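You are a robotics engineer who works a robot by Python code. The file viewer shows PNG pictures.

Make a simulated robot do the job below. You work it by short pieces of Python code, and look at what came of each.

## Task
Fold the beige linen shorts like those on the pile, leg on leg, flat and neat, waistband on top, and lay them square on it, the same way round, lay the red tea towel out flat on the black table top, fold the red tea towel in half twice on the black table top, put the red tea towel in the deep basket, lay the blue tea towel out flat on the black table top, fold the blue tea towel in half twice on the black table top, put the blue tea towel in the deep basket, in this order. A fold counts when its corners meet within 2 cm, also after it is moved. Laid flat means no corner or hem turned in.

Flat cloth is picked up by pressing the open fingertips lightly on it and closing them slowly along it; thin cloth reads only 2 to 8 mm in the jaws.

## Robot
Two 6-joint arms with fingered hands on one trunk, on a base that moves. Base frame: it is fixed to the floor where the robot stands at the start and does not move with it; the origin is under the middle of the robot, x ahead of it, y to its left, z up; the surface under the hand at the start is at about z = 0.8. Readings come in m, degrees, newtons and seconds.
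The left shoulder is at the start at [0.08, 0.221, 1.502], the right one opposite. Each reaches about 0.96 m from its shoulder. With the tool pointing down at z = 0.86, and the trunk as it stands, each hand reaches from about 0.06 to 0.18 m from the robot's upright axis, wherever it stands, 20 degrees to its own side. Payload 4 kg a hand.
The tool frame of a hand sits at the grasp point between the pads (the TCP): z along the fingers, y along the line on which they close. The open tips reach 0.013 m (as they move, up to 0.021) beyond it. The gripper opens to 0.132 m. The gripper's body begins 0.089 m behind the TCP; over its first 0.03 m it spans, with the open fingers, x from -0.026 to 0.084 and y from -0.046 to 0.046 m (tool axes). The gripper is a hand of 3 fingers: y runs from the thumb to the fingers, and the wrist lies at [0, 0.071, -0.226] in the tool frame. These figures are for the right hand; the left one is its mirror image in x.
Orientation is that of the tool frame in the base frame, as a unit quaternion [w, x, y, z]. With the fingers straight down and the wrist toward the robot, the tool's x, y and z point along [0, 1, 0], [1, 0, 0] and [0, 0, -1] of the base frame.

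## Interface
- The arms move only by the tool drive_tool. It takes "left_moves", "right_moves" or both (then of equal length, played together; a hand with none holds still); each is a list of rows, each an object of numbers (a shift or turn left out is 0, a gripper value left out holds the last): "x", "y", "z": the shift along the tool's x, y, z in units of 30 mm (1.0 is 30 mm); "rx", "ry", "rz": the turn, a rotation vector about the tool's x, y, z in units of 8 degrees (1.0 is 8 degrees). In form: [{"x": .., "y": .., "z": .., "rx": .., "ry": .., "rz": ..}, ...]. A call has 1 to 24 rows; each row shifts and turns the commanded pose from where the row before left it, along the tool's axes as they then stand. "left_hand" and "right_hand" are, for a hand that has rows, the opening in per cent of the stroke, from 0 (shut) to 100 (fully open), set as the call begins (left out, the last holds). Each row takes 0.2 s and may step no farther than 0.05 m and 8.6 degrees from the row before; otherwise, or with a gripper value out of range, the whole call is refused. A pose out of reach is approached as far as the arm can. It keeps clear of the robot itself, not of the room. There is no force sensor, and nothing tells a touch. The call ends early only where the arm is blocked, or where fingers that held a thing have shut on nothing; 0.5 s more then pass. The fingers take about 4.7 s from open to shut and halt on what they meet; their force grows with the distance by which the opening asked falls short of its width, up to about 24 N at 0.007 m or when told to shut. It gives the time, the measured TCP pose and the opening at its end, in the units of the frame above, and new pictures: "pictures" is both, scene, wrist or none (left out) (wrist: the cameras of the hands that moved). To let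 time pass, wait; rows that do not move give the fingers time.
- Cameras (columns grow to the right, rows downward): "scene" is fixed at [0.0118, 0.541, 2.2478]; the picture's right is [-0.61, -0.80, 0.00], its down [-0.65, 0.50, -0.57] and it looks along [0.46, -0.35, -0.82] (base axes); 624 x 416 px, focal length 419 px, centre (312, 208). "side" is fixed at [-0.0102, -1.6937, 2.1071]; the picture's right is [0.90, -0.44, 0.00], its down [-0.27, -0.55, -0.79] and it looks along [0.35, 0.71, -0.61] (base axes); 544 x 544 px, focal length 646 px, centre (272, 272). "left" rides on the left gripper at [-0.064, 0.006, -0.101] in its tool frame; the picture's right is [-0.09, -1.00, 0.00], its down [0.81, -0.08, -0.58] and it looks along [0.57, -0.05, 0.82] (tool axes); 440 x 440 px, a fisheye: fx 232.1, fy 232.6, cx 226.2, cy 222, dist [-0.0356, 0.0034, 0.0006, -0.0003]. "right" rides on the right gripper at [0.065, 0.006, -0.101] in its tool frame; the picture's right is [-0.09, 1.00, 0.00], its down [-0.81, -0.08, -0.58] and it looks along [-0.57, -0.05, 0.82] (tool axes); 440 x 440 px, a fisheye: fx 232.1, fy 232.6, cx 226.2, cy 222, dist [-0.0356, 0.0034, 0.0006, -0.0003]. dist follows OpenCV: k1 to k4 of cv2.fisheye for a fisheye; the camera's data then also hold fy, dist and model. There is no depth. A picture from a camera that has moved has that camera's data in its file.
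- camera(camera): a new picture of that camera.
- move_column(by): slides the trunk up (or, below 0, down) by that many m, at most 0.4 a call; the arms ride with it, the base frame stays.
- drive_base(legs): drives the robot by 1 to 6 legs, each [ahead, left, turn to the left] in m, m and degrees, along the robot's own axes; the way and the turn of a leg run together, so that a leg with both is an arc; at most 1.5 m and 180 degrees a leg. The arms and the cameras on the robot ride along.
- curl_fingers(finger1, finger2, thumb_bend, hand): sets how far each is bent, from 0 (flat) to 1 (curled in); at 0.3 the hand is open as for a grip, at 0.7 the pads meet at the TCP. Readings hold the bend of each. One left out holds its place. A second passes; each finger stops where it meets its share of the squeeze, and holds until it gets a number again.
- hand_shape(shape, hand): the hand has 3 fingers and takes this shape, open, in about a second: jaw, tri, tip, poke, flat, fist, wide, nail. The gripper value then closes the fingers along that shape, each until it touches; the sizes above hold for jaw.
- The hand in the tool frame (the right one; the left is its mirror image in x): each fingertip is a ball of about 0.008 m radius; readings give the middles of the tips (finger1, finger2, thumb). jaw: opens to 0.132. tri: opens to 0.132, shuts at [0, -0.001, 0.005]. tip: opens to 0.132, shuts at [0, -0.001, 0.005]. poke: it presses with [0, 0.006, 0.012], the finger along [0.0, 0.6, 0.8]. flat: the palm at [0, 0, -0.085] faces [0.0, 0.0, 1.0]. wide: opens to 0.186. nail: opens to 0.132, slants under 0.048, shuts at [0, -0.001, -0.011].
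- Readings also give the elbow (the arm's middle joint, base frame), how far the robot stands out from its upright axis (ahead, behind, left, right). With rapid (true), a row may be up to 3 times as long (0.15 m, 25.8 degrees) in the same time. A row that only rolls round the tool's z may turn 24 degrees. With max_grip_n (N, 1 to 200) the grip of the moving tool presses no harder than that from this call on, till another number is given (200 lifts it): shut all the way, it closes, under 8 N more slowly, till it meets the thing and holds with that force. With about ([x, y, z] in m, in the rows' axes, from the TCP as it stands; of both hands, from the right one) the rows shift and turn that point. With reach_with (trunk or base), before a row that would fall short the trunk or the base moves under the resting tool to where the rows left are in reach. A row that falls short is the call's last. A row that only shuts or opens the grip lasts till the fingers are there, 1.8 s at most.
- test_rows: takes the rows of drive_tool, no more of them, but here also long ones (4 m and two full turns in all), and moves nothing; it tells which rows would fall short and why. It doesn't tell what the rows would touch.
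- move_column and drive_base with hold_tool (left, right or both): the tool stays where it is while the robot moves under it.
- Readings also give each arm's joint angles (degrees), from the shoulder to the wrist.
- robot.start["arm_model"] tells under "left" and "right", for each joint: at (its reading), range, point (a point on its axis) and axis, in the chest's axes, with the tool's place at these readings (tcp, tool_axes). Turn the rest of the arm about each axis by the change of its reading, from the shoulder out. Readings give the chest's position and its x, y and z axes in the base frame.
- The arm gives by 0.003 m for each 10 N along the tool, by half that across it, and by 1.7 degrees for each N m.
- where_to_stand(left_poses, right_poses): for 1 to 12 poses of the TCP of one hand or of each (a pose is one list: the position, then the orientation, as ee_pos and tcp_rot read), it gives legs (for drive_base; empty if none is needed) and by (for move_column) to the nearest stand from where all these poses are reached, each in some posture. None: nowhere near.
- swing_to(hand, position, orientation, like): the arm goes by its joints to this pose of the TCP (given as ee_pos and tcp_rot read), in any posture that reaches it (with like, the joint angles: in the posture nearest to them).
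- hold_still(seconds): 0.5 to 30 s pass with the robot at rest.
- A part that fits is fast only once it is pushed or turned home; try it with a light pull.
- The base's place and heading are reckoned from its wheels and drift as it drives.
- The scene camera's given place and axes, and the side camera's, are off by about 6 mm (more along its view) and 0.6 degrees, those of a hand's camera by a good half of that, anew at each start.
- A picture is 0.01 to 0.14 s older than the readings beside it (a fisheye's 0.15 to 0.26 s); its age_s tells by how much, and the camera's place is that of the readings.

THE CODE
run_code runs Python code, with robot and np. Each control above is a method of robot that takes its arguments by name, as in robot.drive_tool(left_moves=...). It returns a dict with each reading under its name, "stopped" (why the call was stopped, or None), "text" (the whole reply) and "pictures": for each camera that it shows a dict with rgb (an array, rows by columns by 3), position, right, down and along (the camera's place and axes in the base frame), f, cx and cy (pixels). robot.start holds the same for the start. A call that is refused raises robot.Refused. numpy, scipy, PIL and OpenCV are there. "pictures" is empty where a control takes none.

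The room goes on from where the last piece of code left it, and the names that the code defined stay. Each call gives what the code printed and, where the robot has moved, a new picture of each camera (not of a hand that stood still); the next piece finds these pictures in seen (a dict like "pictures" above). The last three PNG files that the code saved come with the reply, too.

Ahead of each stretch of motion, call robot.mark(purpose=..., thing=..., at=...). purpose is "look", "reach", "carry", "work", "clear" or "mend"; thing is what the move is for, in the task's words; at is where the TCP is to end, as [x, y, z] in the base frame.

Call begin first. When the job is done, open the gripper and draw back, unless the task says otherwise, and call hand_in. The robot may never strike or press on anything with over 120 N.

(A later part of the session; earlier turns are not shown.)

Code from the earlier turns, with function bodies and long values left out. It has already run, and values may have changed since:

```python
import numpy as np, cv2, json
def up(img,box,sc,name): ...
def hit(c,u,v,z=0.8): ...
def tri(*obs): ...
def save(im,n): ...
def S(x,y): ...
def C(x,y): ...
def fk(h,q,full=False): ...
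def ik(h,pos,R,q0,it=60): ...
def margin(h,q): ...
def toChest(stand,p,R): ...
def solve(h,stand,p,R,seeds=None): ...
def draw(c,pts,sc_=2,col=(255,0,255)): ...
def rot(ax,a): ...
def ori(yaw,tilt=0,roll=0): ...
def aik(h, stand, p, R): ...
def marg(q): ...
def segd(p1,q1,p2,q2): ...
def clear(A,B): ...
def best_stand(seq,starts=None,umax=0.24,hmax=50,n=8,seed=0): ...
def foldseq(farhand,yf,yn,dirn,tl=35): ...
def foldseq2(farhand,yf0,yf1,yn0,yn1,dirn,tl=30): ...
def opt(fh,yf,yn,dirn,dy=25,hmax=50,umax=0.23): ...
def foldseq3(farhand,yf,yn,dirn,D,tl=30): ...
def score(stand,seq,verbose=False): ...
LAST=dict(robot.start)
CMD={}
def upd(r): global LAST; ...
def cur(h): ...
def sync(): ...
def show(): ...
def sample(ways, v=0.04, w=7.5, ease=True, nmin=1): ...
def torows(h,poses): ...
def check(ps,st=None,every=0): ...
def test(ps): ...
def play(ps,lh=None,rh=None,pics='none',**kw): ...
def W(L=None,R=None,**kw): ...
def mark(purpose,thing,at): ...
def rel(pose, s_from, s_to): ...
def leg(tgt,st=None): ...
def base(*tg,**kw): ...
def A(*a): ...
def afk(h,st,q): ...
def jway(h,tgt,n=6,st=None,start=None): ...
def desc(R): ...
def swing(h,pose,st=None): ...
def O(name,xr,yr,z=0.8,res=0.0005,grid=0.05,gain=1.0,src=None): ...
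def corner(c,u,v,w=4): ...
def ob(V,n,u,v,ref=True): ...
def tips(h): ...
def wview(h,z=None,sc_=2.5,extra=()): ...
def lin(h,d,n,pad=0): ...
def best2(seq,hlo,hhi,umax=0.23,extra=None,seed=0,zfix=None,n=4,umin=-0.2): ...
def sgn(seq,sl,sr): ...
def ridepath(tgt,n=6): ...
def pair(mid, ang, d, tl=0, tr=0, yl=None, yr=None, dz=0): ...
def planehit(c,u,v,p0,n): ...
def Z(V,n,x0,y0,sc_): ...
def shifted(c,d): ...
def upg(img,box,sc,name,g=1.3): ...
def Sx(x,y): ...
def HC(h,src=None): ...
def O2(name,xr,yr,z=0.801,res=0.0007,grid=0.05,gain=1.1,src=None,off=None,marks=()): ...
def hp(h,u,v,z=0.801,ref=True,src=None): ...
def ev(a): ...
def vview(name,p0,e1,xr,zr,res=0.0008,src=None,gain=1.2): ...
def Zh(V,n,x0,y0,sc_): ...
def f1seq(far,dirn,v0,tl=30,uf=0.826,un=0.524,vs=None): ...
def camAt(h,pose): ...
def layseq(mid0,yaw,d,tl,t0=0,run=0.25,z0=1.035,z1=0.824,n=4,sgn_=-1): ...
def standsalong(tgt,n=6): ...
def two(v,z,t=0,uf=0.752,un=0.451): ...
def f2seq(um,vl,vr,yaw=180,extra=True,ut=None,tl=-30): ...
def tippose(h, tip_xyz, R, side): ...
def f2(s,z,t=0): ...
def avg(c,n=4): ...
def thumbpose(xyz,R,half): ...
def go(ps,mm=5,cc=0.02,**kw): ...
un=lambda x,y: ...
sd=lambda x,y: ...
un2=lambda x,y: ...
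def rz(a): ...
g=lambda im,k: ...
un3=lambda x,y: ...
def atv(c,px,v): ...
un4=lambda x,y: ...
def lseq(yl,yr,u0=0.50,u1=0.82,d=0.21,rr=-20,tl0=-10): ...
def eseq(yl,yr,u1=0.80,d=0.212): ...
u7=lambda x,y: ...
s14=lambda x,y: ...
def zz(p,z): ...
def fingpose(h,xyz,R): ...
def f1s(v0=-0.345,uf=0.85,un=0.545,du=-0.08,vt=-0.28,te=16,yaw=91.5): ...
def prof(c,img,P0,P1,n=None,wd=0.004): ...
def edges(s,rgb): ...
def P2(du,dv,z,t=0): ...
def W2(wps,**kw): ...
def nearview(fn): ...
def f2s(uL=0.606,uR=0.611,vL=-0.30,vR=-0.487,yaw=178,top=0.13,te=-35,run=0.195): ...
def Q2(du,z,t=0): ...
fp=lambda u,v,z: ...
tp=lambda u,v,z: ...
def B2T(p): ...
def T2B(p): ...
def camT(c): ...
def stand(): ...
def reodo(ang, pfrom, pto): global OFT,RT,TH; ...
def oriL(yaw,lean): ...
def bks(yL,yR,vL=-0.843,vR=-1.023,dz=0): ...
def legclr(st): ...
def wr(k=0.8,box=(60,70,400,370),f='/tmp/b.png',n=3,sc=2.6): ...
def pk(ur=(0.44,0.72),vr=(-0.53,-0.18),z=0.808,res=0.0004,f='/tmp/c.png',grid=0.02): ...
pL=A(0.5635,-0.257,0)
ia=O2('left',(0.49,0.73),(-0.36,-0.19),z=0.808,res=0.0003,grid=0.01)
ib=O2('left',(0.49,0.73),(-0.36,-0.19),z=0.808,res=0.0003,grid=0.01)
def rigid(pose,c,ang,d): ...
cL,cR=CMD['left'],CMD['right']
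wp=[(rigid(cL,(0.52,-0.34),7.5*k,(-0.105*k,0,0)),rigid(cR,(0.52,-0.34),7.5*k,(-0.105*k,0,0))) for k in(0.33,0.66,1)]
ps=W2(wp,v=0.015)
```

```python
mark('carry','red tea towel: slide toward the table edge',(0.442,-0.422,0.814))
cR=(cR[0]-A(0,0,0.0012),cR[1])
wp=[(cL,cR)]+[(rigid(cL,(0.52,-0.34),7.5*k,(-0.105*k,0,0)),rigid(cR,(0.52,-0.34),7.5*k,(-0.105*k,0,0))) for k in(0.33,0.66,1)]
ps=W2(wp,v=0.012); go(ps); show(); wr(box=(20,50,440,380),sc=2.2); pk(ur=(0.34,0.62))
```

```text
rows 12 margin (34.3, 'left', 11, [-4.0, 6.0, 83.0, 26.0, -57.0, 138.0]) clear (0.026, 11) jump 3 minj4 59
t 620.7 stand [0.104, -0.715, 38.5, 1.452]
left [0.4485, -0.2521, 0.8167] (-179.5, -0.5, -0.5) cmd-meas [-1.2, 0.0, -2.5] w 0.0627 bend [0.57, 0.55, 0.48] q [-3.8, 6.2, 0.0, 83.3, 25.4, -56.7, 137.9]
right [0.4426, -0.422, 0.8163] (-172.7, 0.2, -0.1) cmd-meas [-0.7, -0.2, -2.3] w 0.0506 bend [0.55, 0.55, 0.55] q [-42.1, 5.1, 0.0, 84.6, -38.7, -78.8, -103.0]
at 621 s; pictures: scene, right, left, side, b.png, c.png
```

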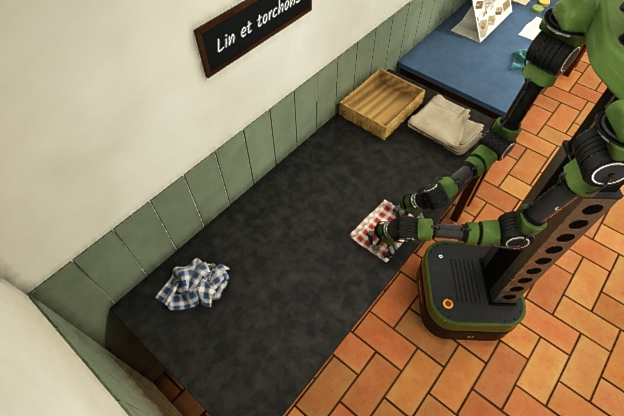

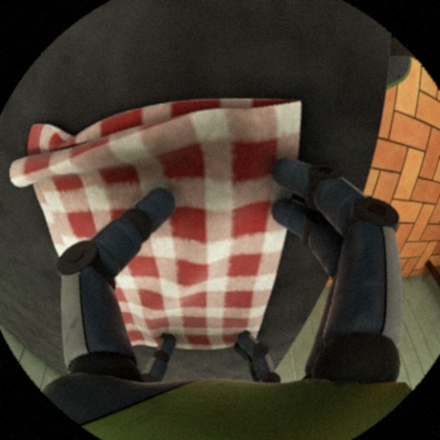

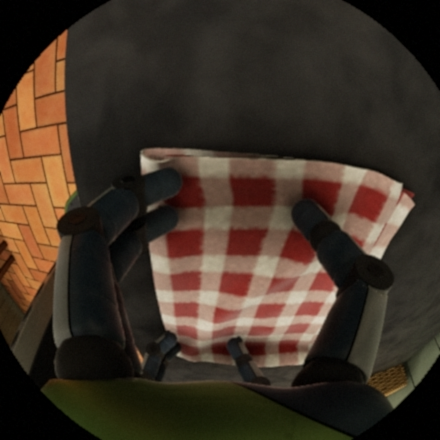

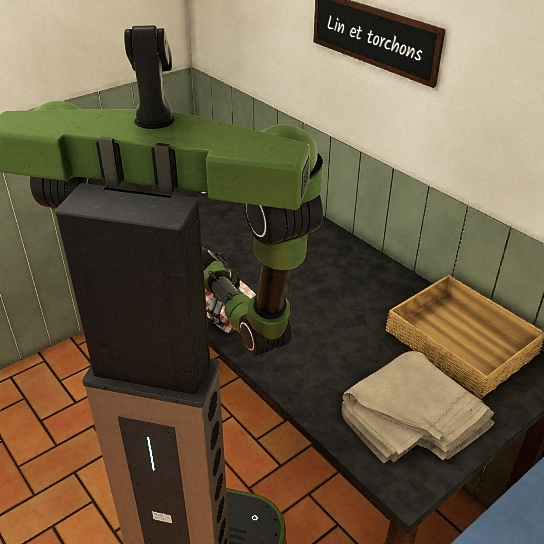

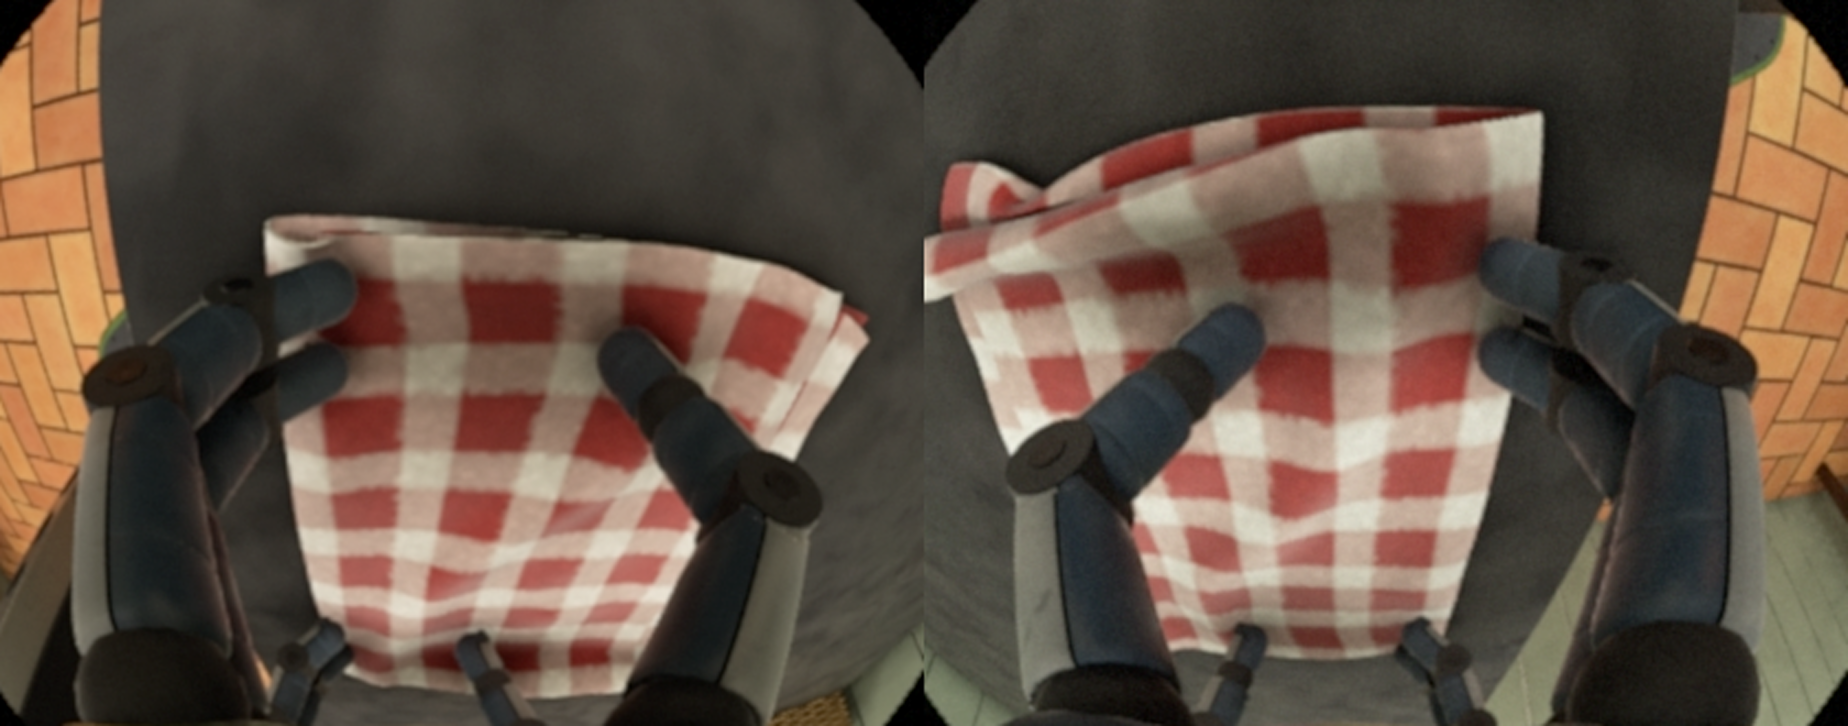

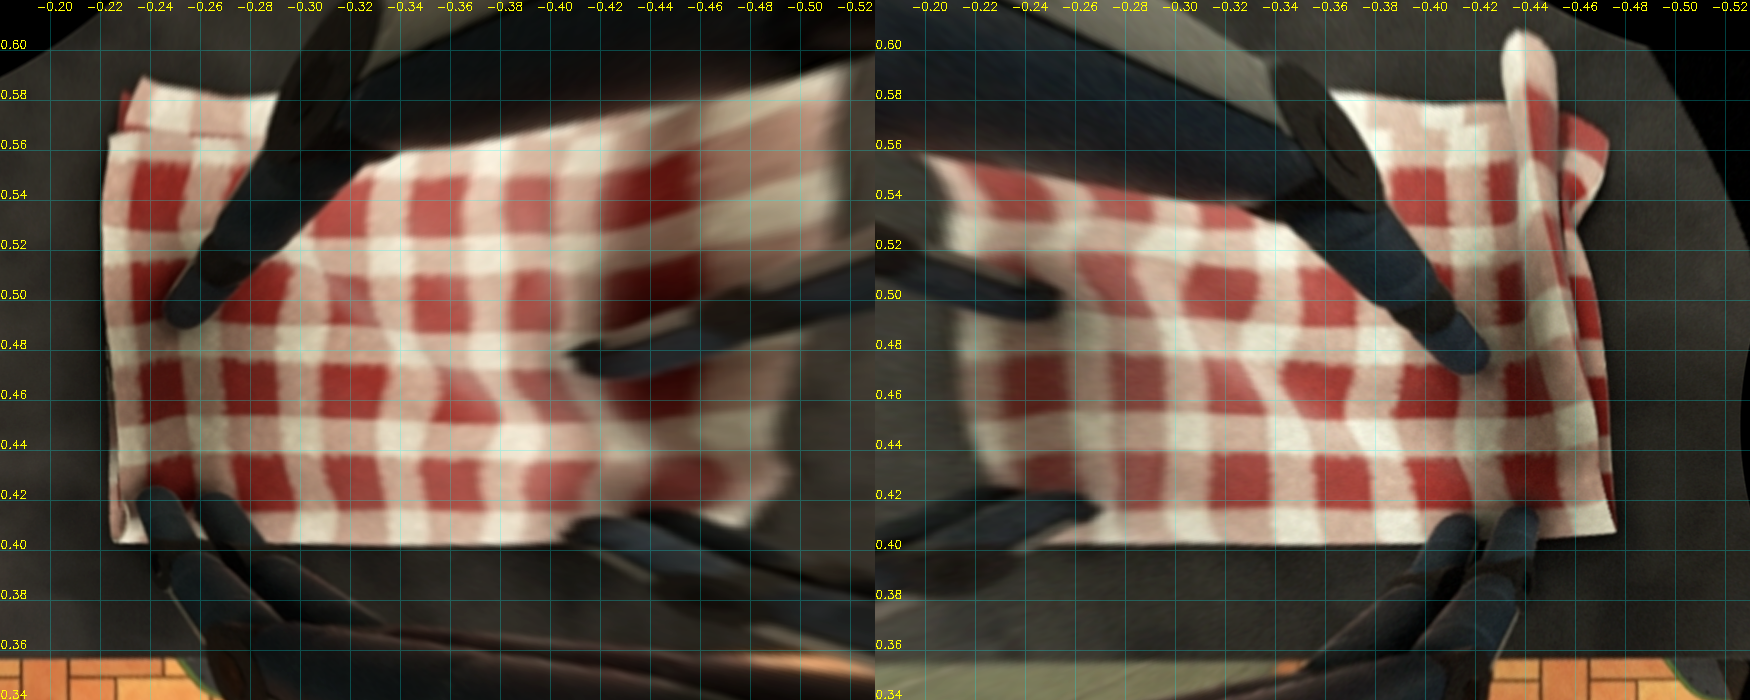

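```python
mark('mend','red tea towel: even up the top corner',(0.558,-0.2475,0.815))
p0=CMD['left'][0]
ps=W(L=[(zz(p0,0.832),ori(180))],v=0.01); go(ps)
pL=A(0.558,-0.2475,0)
ps=W(L=[(A(0.49,-0.25,0.85),ori(173,1)),(A(0.552,-0.2475,0.85),ori(161,3.2))],v=0.025); go(ps,lh=22); show()
avg('left',5); ia=O2('left',(0.39,0.61),(-0.36,-0.19),z=0.806,res=0.0003,grid=0.01); save(ia,'/tmp/a.png'); up(g(seen['left']['rgb'],0.75),(60,90,340,300),4,'/tmp/b.png')
```

```text
rows 4 margin (33.0, 'left', 3, [-4.0, 6.0, 86.0, 25.0, -60.0, 139.0]) clear (0.026, 0) jump 1 minj4 84
rows 6 margin (33.9, 'left', 0, [-4.0, 7.0, 85.0, 25.0, -61.0, 138.0]) clear (0.014, 4) jump 6 minj4 63
Traceback (most recent call last):
  File "code305", line 5, in <module>
    ps=W(L=[(A(0.49,-0.25,0.85),ori(173,1)),(A(0.552,-0.2475,0.85),ori(161,3.2))],v=0.025); go(ps,lh=22); show()
                                                                                            ~~^^^^^^^^^^
  File "code188", line 4, in go
    if m[0]<mm or m[1]<cc: raise RuntimeError('path not OK %s'%(m,))
                           ^^^^^^^^^^^^^^^^^^^^^^^^^^^^^^^^^^^^^^^^^
RuntimeError: path not OK (33.9, 0.014, np.float64(6.447236301932975))
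at 622 s; pictures: scene, left, side
```

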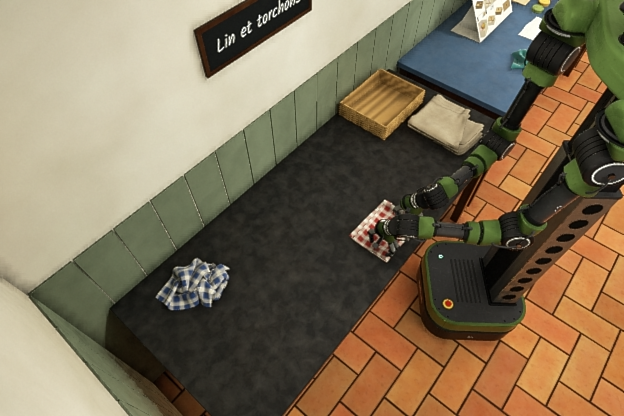

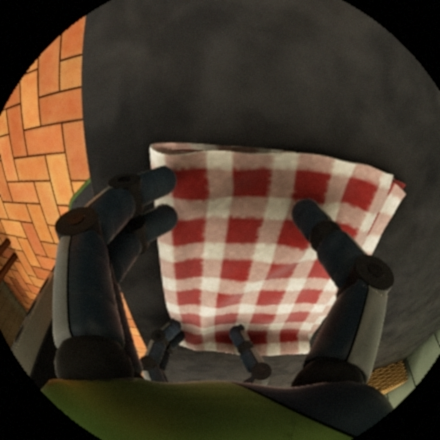

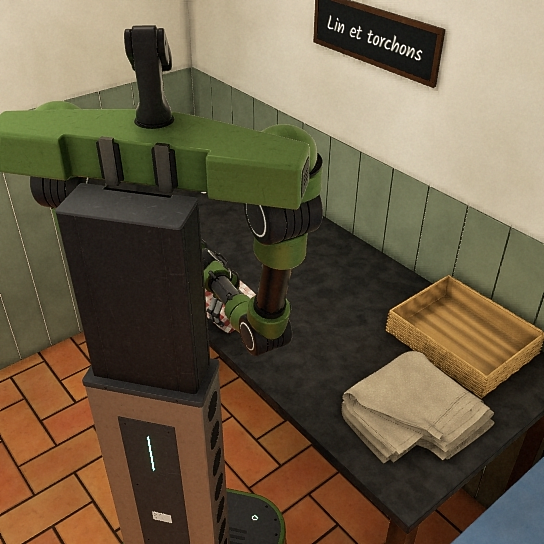

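```python
for yaw,roll,v in((161,0,-0.2475),(161,0,-0.243),(150,0,-0.243),(161,3,-0.245),(155,4,-0.245),(170,0,-0.245)):
    ps=W(L=[(A(0.49,v+0.003,0.85),ori(170,1,roll)),(A(0.555,v,0.84),ori(yaw,3.2,roll)),(A(0.558,v,0.815),ori(yaw,3.2,roll))],v=0.025); print(yaw,roll,v,end=' '); check(ps)
```

```text
161 0 -0.2475 rows 8 margin (34.8, 'left', 0, [-4.0, 7.0, 85.0, 26.0, -62.0, 137.0]) clear (0.01, 7) jump 8 minj4 52
161 0 -0.243 rows 8 margin (34.9, 'left', 0, [-4.0, 7.0, 85.0, 26.0, -62.0, 137.0]) clear (0.013, 7) jump 8 minj4 52
150 0 -0.243 rows 8 margin (34.1, 'left', 7, [-8.0, 30.0, 48.0, 35.0, -63.0, 108.0]) clear (0.02, 4) jump 7 minj4 48
161 3 -0.245 rows 8 margin (34.5, 'left', 7, [-8.0, 30.0, 48.0, 34.0, -59.0, 119.0]) clear (0.02, 7) jump 8 minj4 48
155 4 -0.245 rows 8 margin (30.6, 'left', 7, [-8.0, 32.0, 45.0, 36.0, -62.0, 113.0]) clear (0.026, 4) jump 9 minj4 45
170 0 -0.245 rows 8 margin (34.9, 'left', 0, [-4.0, 7.0, 85.0, 26.0, -62.0, 137.0]) clear (0.006, 7) jump 7 minj4 54
at 622 s; pictures: none, as the robot has not moved
```

```python
Rc=ori(152,3.2,3)
ps=W(L=[(A(0.49,-0.243,0.85),ori(168,1,3)),(A(0.556,-0.247,0.845),Rc)],v=0.025); go(ps,lh=22,cc=0.018); show()
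avg('left',5); ia=O2('left',(0.39,0.61),(-0.36,-0.19),z=0.806,res=0.0003,grid=0.01); save(ia,'/tmp/a.png'); up(g(seen['left']['rgb'],0.75),(60,90,340,300),4,'/tmp/b.png'); print(HC('left')['position'])
```

```text
rows 7 margin (35.4, 'left', 0, [-4.0, 7.0, 85.0, 26.0, -62.0, 137.0]) clear (0.026, 5) jump 7 minj4 55
t 624.1 stand [0.104, -0.715, 38.5, 1.452]
left [0.5554, -0.2471, 0.8449] (152.2, 3.2, 3.1) cmd-meas [0.6, 0.1, 0.1] w 0.0291 bend [0.61, 0.61, 0.61] q [-7.8, 29.7, 0.0, 54.8, 34.7, -69.2, 114.5]
right [0.4424, -0.4218, 0.8164] (-172.5, 0.2, -0.0) cmd-meas [-0.4, -0.3, -2.4] w 0.0499 bend [0.55, 0.55, 0.55] q [-42.2, 5.0, 0.0, 84.8, -38.7, -79.0, -103.0]
[ 0.58887738 -0.18633661  0.94297604]
at 624 s; pictures: scene, left, side, a.png, b.png
```

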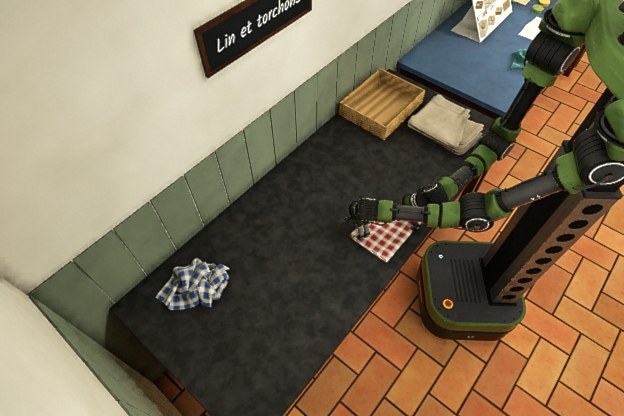

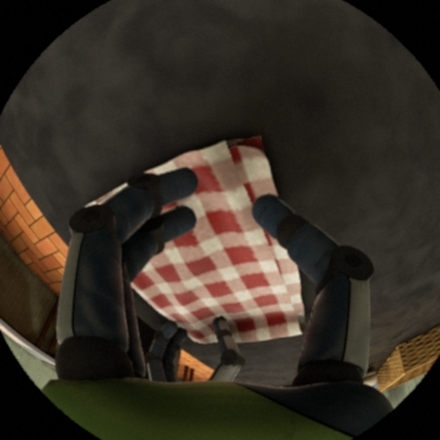

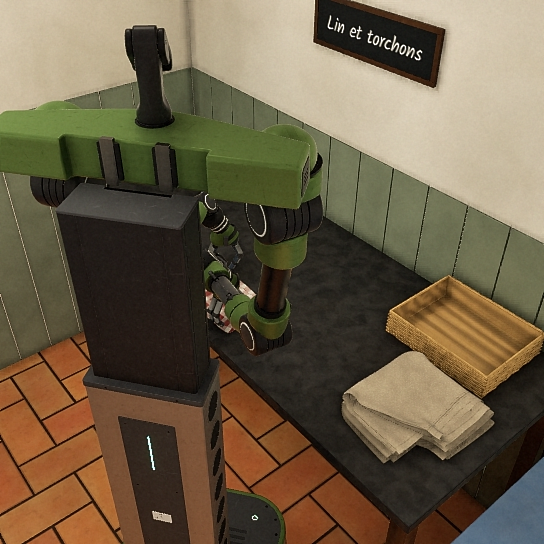

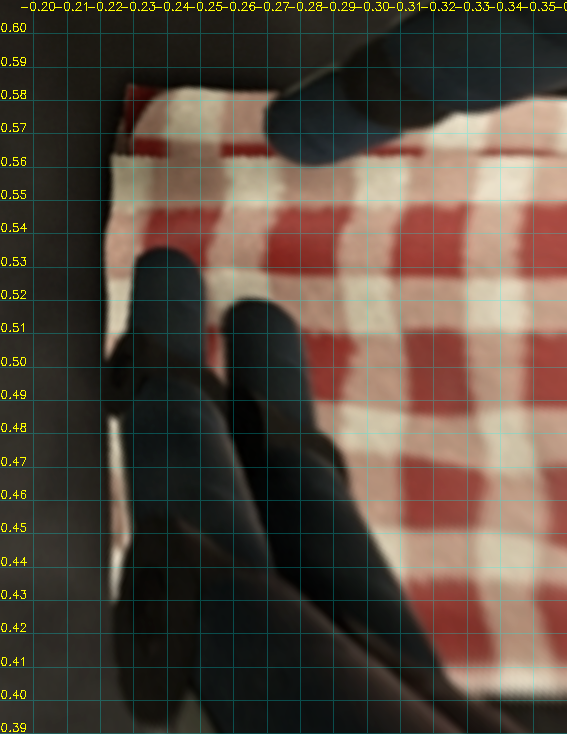

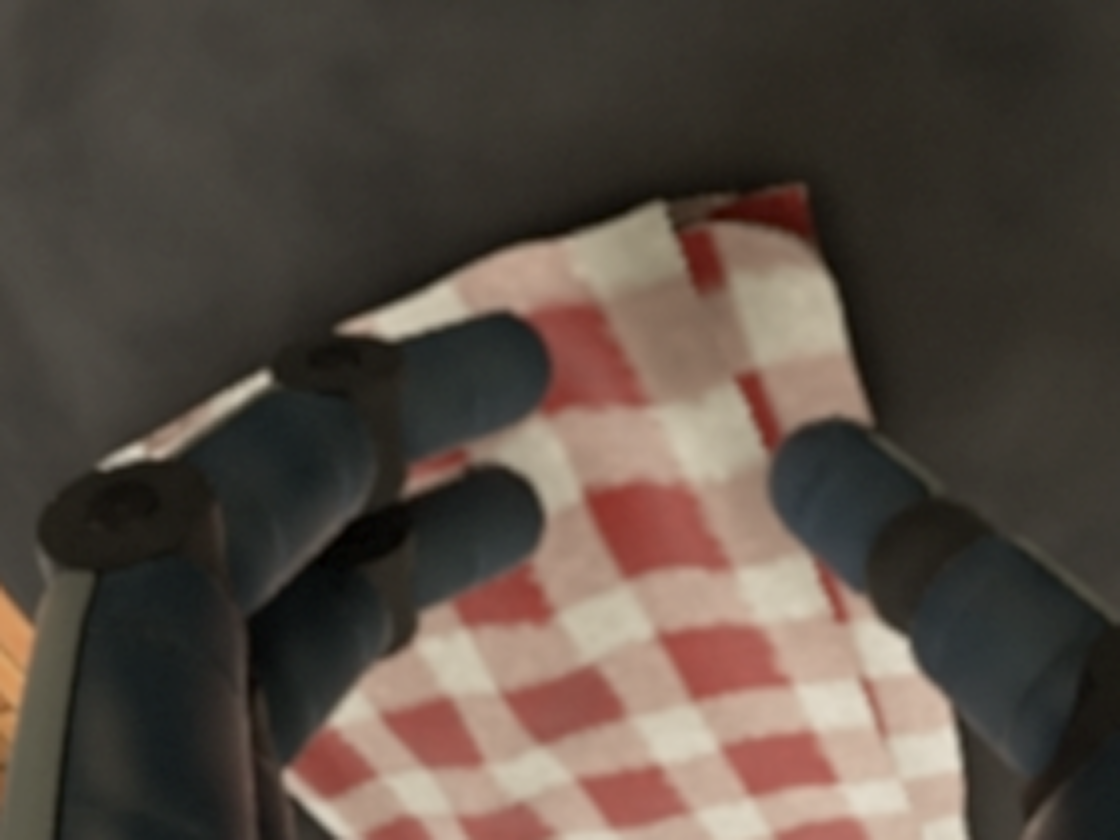

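```python
ps=W(L=[(A(0.5575,-0.248,0.8152),Rc)],v=0.008); go(ps,cc=0.018); show(); print(tips('left').round(4))
def lo(ur=(0.39,0.61),vr=(-0.36,-0.19),z=0.806,n=5,res=0.0003):
    avg('left',n); return O2('left',ur,vr,z=z,res=res,grid=0.01)
ia=lo()
upd(robot.curl_fingers(finger1=0.70,finger2=0.70,hand='left')); print(tips('left').round(4),LAST['left_bend'])
ib=lo(); save(np.hstack([ia,ib]),'/tmp/a.png'); up(g(seen['left']['rgb'],0.75),(40,110,340,330),4,'/tmp/b.png')
```

```text
rows 6 margin (31.8, 'left', 5, [-8.0, 32.0, 46.0, 36.0, -63.0, 110.0]) clear (0.024, 5) jump 2 minj4 46
t 625.7 stand [0.104, -0.715, 38.5, 1.452]
left [0.5574, -0.248, 0.8172] (152.3, 3.1, 3.0) cmd-meas [0.1, -0.0, -2.0] w 0.0293 bend [0.61, 0.61, 0.61] q [-8.0, 31.7, 0.0, 46.6, 36.3, -63.9, 110.7]
right [0.442, -0.4219, 0.8166] (-172.5, 0.2, -0.0) cmd-meas [-0.1, -0.3, -2.6] w 0.0499 bend [0.55, 0.55, 0.55] q [-42.1, 5.1, 0.0, 84.8, -38.6, -79.0, -103.0]
[[ 0.5428 -0.2274  0.8118]
 [ 0.531  -0.2482  0.8141]
 [ 0.5781 -0.2583  0.8118]]
[[ 0.5531 -0.2328  0.8121]
 [ 0.5434 -0.2543  0.812 ]
 [ 0.5785 -0.2594  0.8123]] [0.69, 0.69, 0.61]
at 627 s; pictures: scene, left, side, a.png, b.png
```

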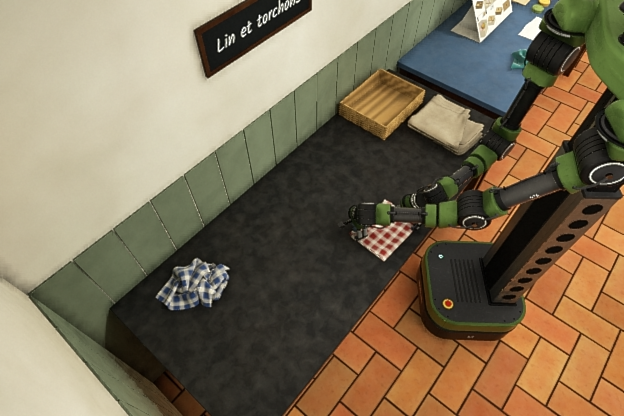

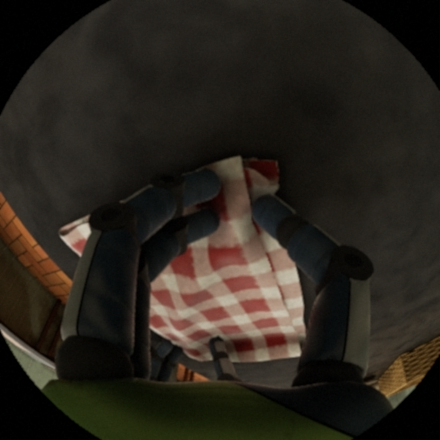

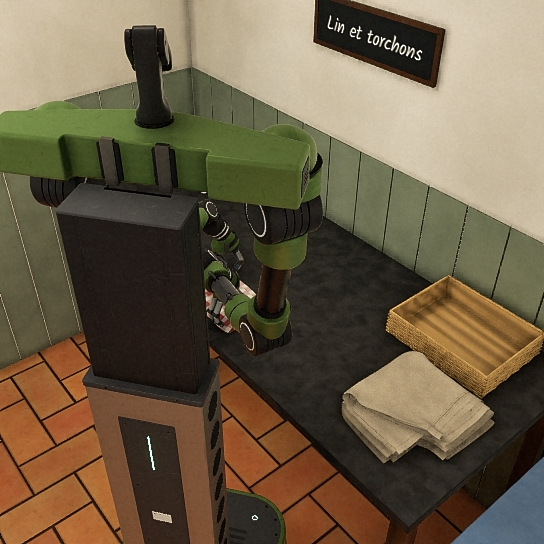

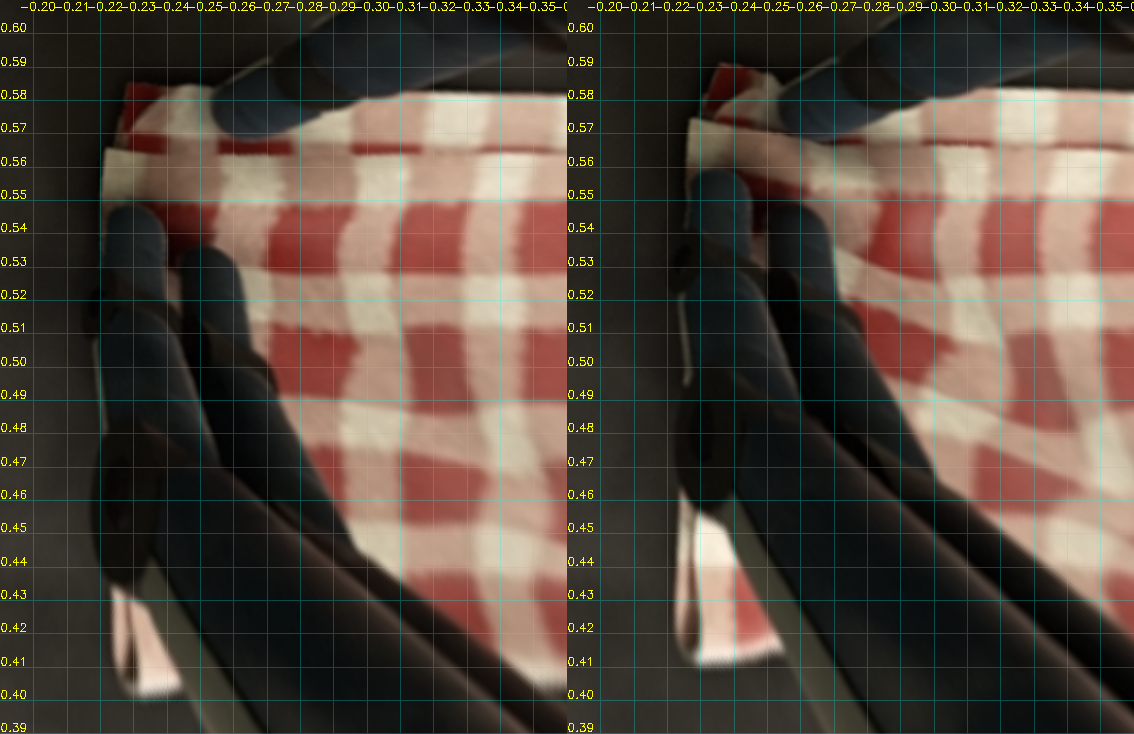

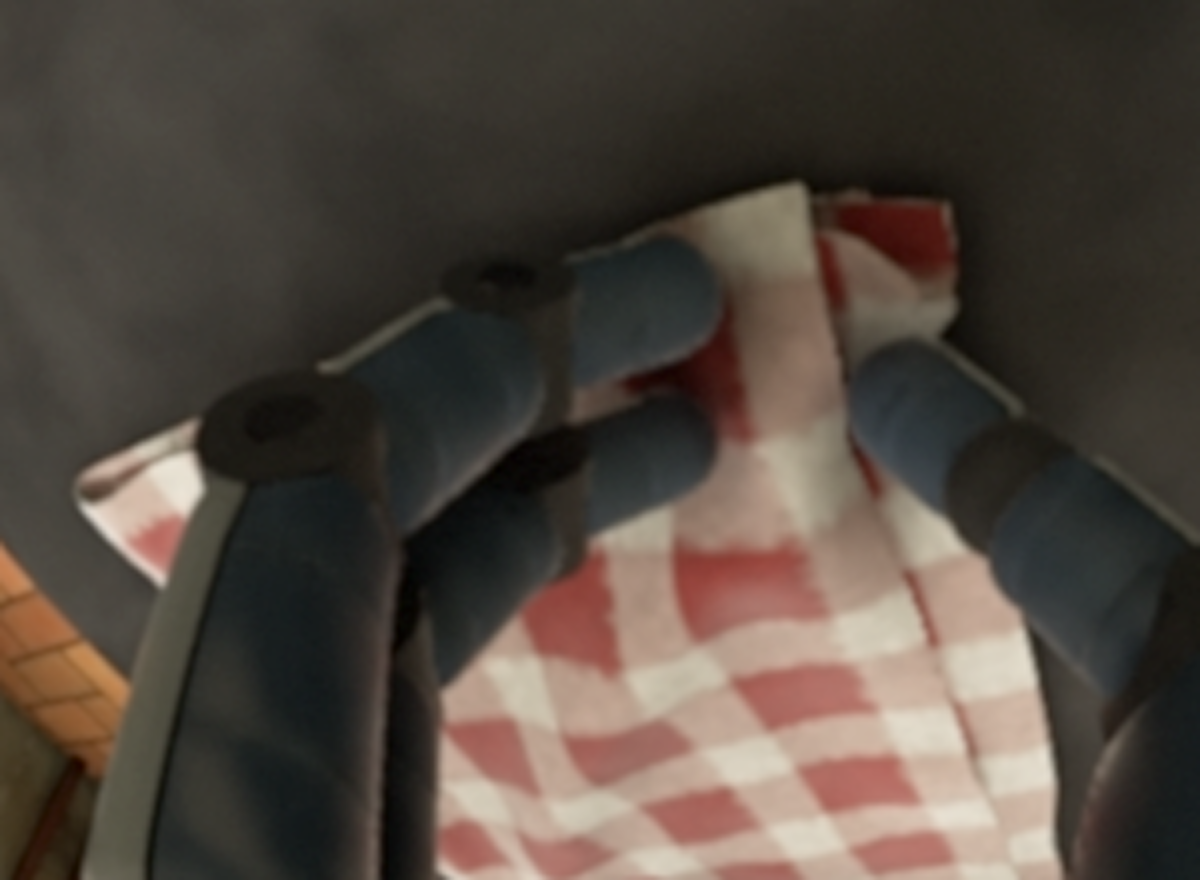

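```python
pl,Rl=CMD['left']; pr,Rr_=CMD['right']
ps={'left':[(pl+A(0,0,dz),Rl) for dz in(0.0015,0.0022,0.003,0.005,0.012,0.02)],'right':[(pr+A(0,0,dz),Rr_) for dz in(0.0,0.0,0.002,0.005,0.012,0.02)]}
go(ps,cc=0.018)
ps=W2([((A(0.562,-0.243,0.846),ori(160,2,2)),(A(0.49,-0.425,0.85),ori(184))),((A(0.574,-0.245,0.845),ori(180)),(A(0.572,-0.405,0.845),ori(180)))],v=0.025)
go(ps,lh=8,rh=8,cc=0.015); show(); wr(box=(20,70,440,380),sc=2.2); pk(ur=(0.38,0.62),z=0.806,grid=0.01)
```

```text
rows 6 margin (32.3, 'left', 0, [-8.0, 31.0, 46.0, 36.0, -64.0, 111.0]) clear (0.015, 5) jump 2 minj4 46
Traceback (most recent call last):
  File "code309", line 3, in <module>
    go(ps,cc=0.018)
    ~~^^^^^^^^^^^^^
  File "code188", line 4, in go
    if m[0]<mm or m[1]<cc: raise RuntimeError('path not OK %s'%(m,))
                           ^^^^^^^^^^^^^^^^^^^^^^^^^^^^^^^^^^^^^^^^^
RuntimeError: path not OK (32.3, 0.015, np.float64(2.22789409220465))
at 627 s; pictures: none, as the robot has not moved
```

```python
ps={'left':[(pl+A(0,0,dz),Rl) for dz in(0.0015,0.0022,0.003,0.005,0.012,0.02)],'right':[(pr+A(0,dv,dz),Rr_) for dv,dz in((0,0),(0,0),(0,0.002),(0,0.005),(-0.001,0.012),(-0.008,0.02))]}
go(ps,cc=0.018)
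ps=W2([((A(0.56,-0.243,0.846),ori(155,2,3)),(A(0.50,-0.435,0.85),ori(184))),((A(0.574,-0.245,0.845),ori(180)),(A(0.572,-0.405,0.845),ori(180)))],v=0.025)
go(ps,lh=8,rh=8,cc=0.015); show(); wr(box=(20,70,440,380),sc=2.2); pk(ur=(0.38,0.62),z=0.806,grid=0.01)
```

```text
rows 6 margin (32.3, 'left', 0, [-8.0, 31.0, 46.0, 36.0, -64.0, 111.0]) clear (0.019, 4) jump 3 minj4 46
rows 8 margin (27.7, 'left', 7, [-11.0, 25.0, 62.0, 22.0, -52.0, 144.0]) clear (0.022, 7) jump 8 minj4 53
t 630.8 stand [0.104, -0.715, 38.5, 1.452]
left [0.5738, -0.2454, 0.8454] (-179.9, -0.1, 0.1) cmd-meas [0.2, 0.4, -0.4] w 0.0112 bend [0.67, 0.67, 0.66] q [-10.7, 24.9, 0.0, 62.2, 22.2, -52.3, 144.4]
right [0.5719, -0.4056, 0.8458] (179.9, -0.1, -0.1) cmd-meas [0.1, 0.6, -0.8] w 0.0099 bend [0.67, 0.67, 0.67] q [-27.3, 14.5, 0.0, 77.4, -37.2, -76.0, -110.1]
at 631 s; pictures: scene, right, left, side, b.png, c.png
```

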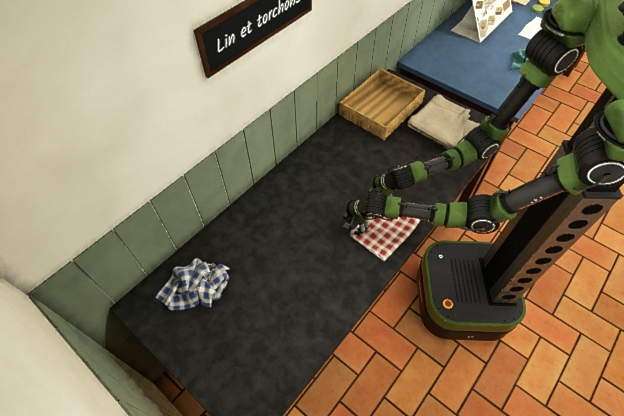

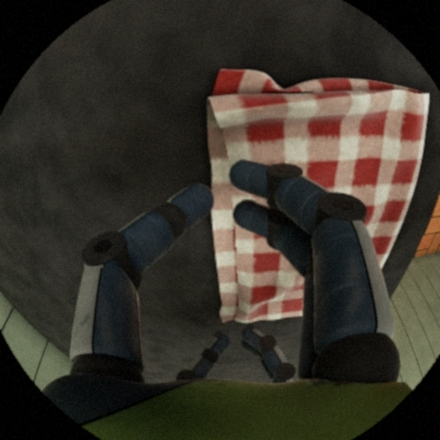

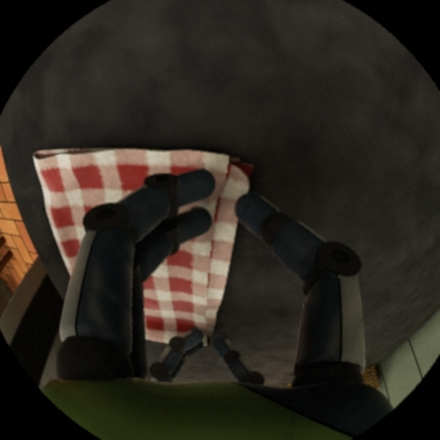

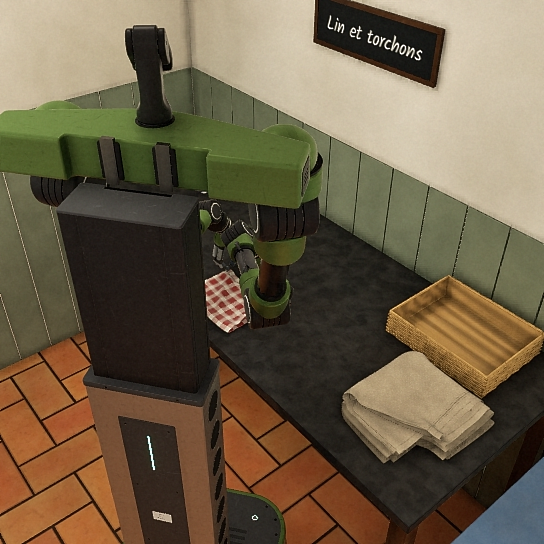

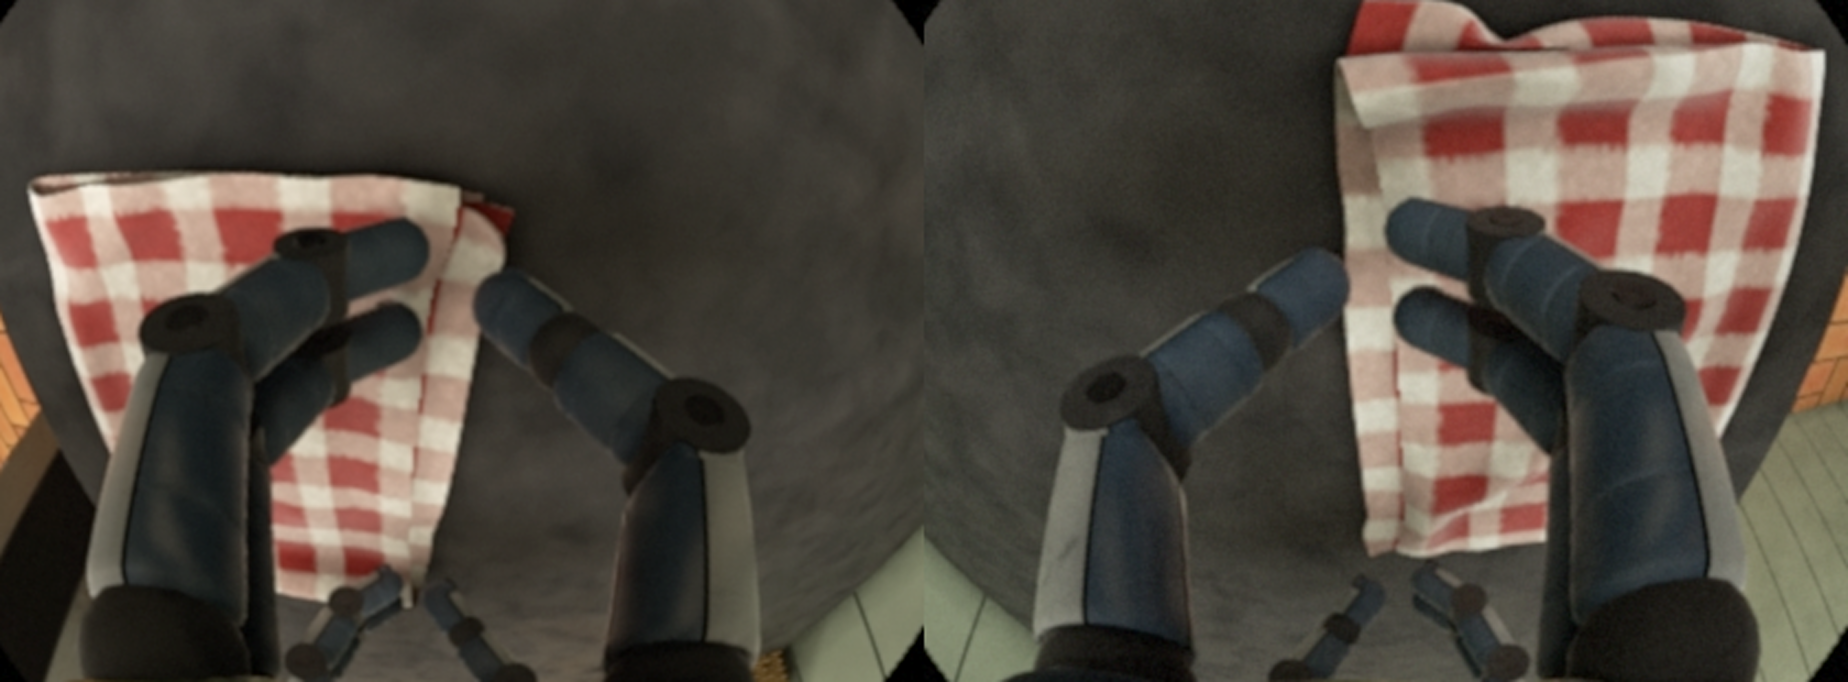

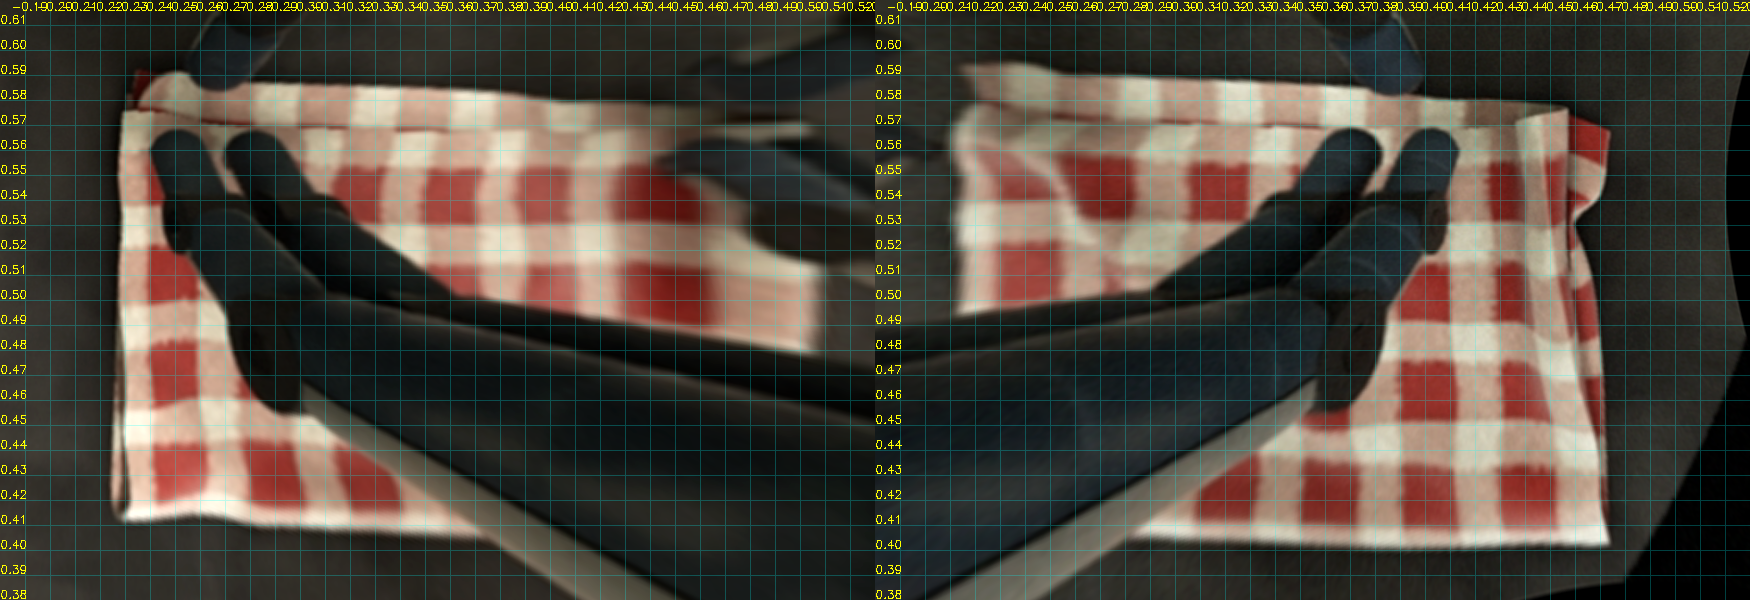

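```python
ps=W2([((A(0.5765,-0.245,0.830),ori(180,5.5)),(A(0.567,-0.405,0.830),ori(180,5.5))),((A(0.5765,-0.245,0.8152),ori(180,5.5)),(A(0.567,-0.405,0.8152),ori(180,5.5)))],v=0.009)
go(ps,cc=0.015); show(); print(tips('left').round(4),tips('right').round(4))
ia=lo(vr=(-0.33,-0.19))
upd(robot.curl_fingers(finger1=0.73,finger2=0.73,hand='left')); print(tips('left').round(4),LAST['left_bend'])
ib=lo(vr=(-0.33,-0.19)); save(np.hstack([ia,ib]),'/tmp/a.png'); up(g(seen['left']['rgb'],0.75),(10,110,340,330),4,'/tmp/b.png')
```

```text
rows 5 margin (26.3, 'left', 1, [-12.0, 29.0, 54.0, 19.0, -52.0, 146.0]) clear (0.02, 1) jump 5 minj4 48
t 632.2 stand [0.104, -0.715, 38.5, 1.452]
left [0.5763, -0.245, 0.817] (-179.9, 5.4, -0.1) cmd-meas [0.2, 0.0, -1.8] w 0.0114 bend [0.67, 0.67, 0.67] q [-12.0, 30.8, 0.0, 48.6, 19.2, -49.3, 145.0]
right [0.567, -0.4049, 0.8167] (179.9, 5.3, -0.1) cmd-meas [0.0, -0.1, -1.5] w 0.0106 bend [0.67, 0.67, 0.67] q [-25.5, 16.4, 0.0, 70.9, -32.4, -73.1, -110.2]
[[ 0.5626 -0.2333  0.8129]
 [ 0.5616 -0.2575  0.8131]
 [ 0.5894 -0.2459  0.8115]] [[ 0.5531 -0.4168  0.8128]
 [ 0.5538 -0.3928  0.8124]
 [ 0.58   -0.4045  0.8119]]
[[ 0.574  -0.2329  0.8145]
 [ 0.5732 -0.2571  0.8148]
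 [ 0.5893 -0.2459  0.8107]] [0.73, 0.73, 0.66]
at 633 s; pictures: scene, right, left, side, a.png, b.png
```

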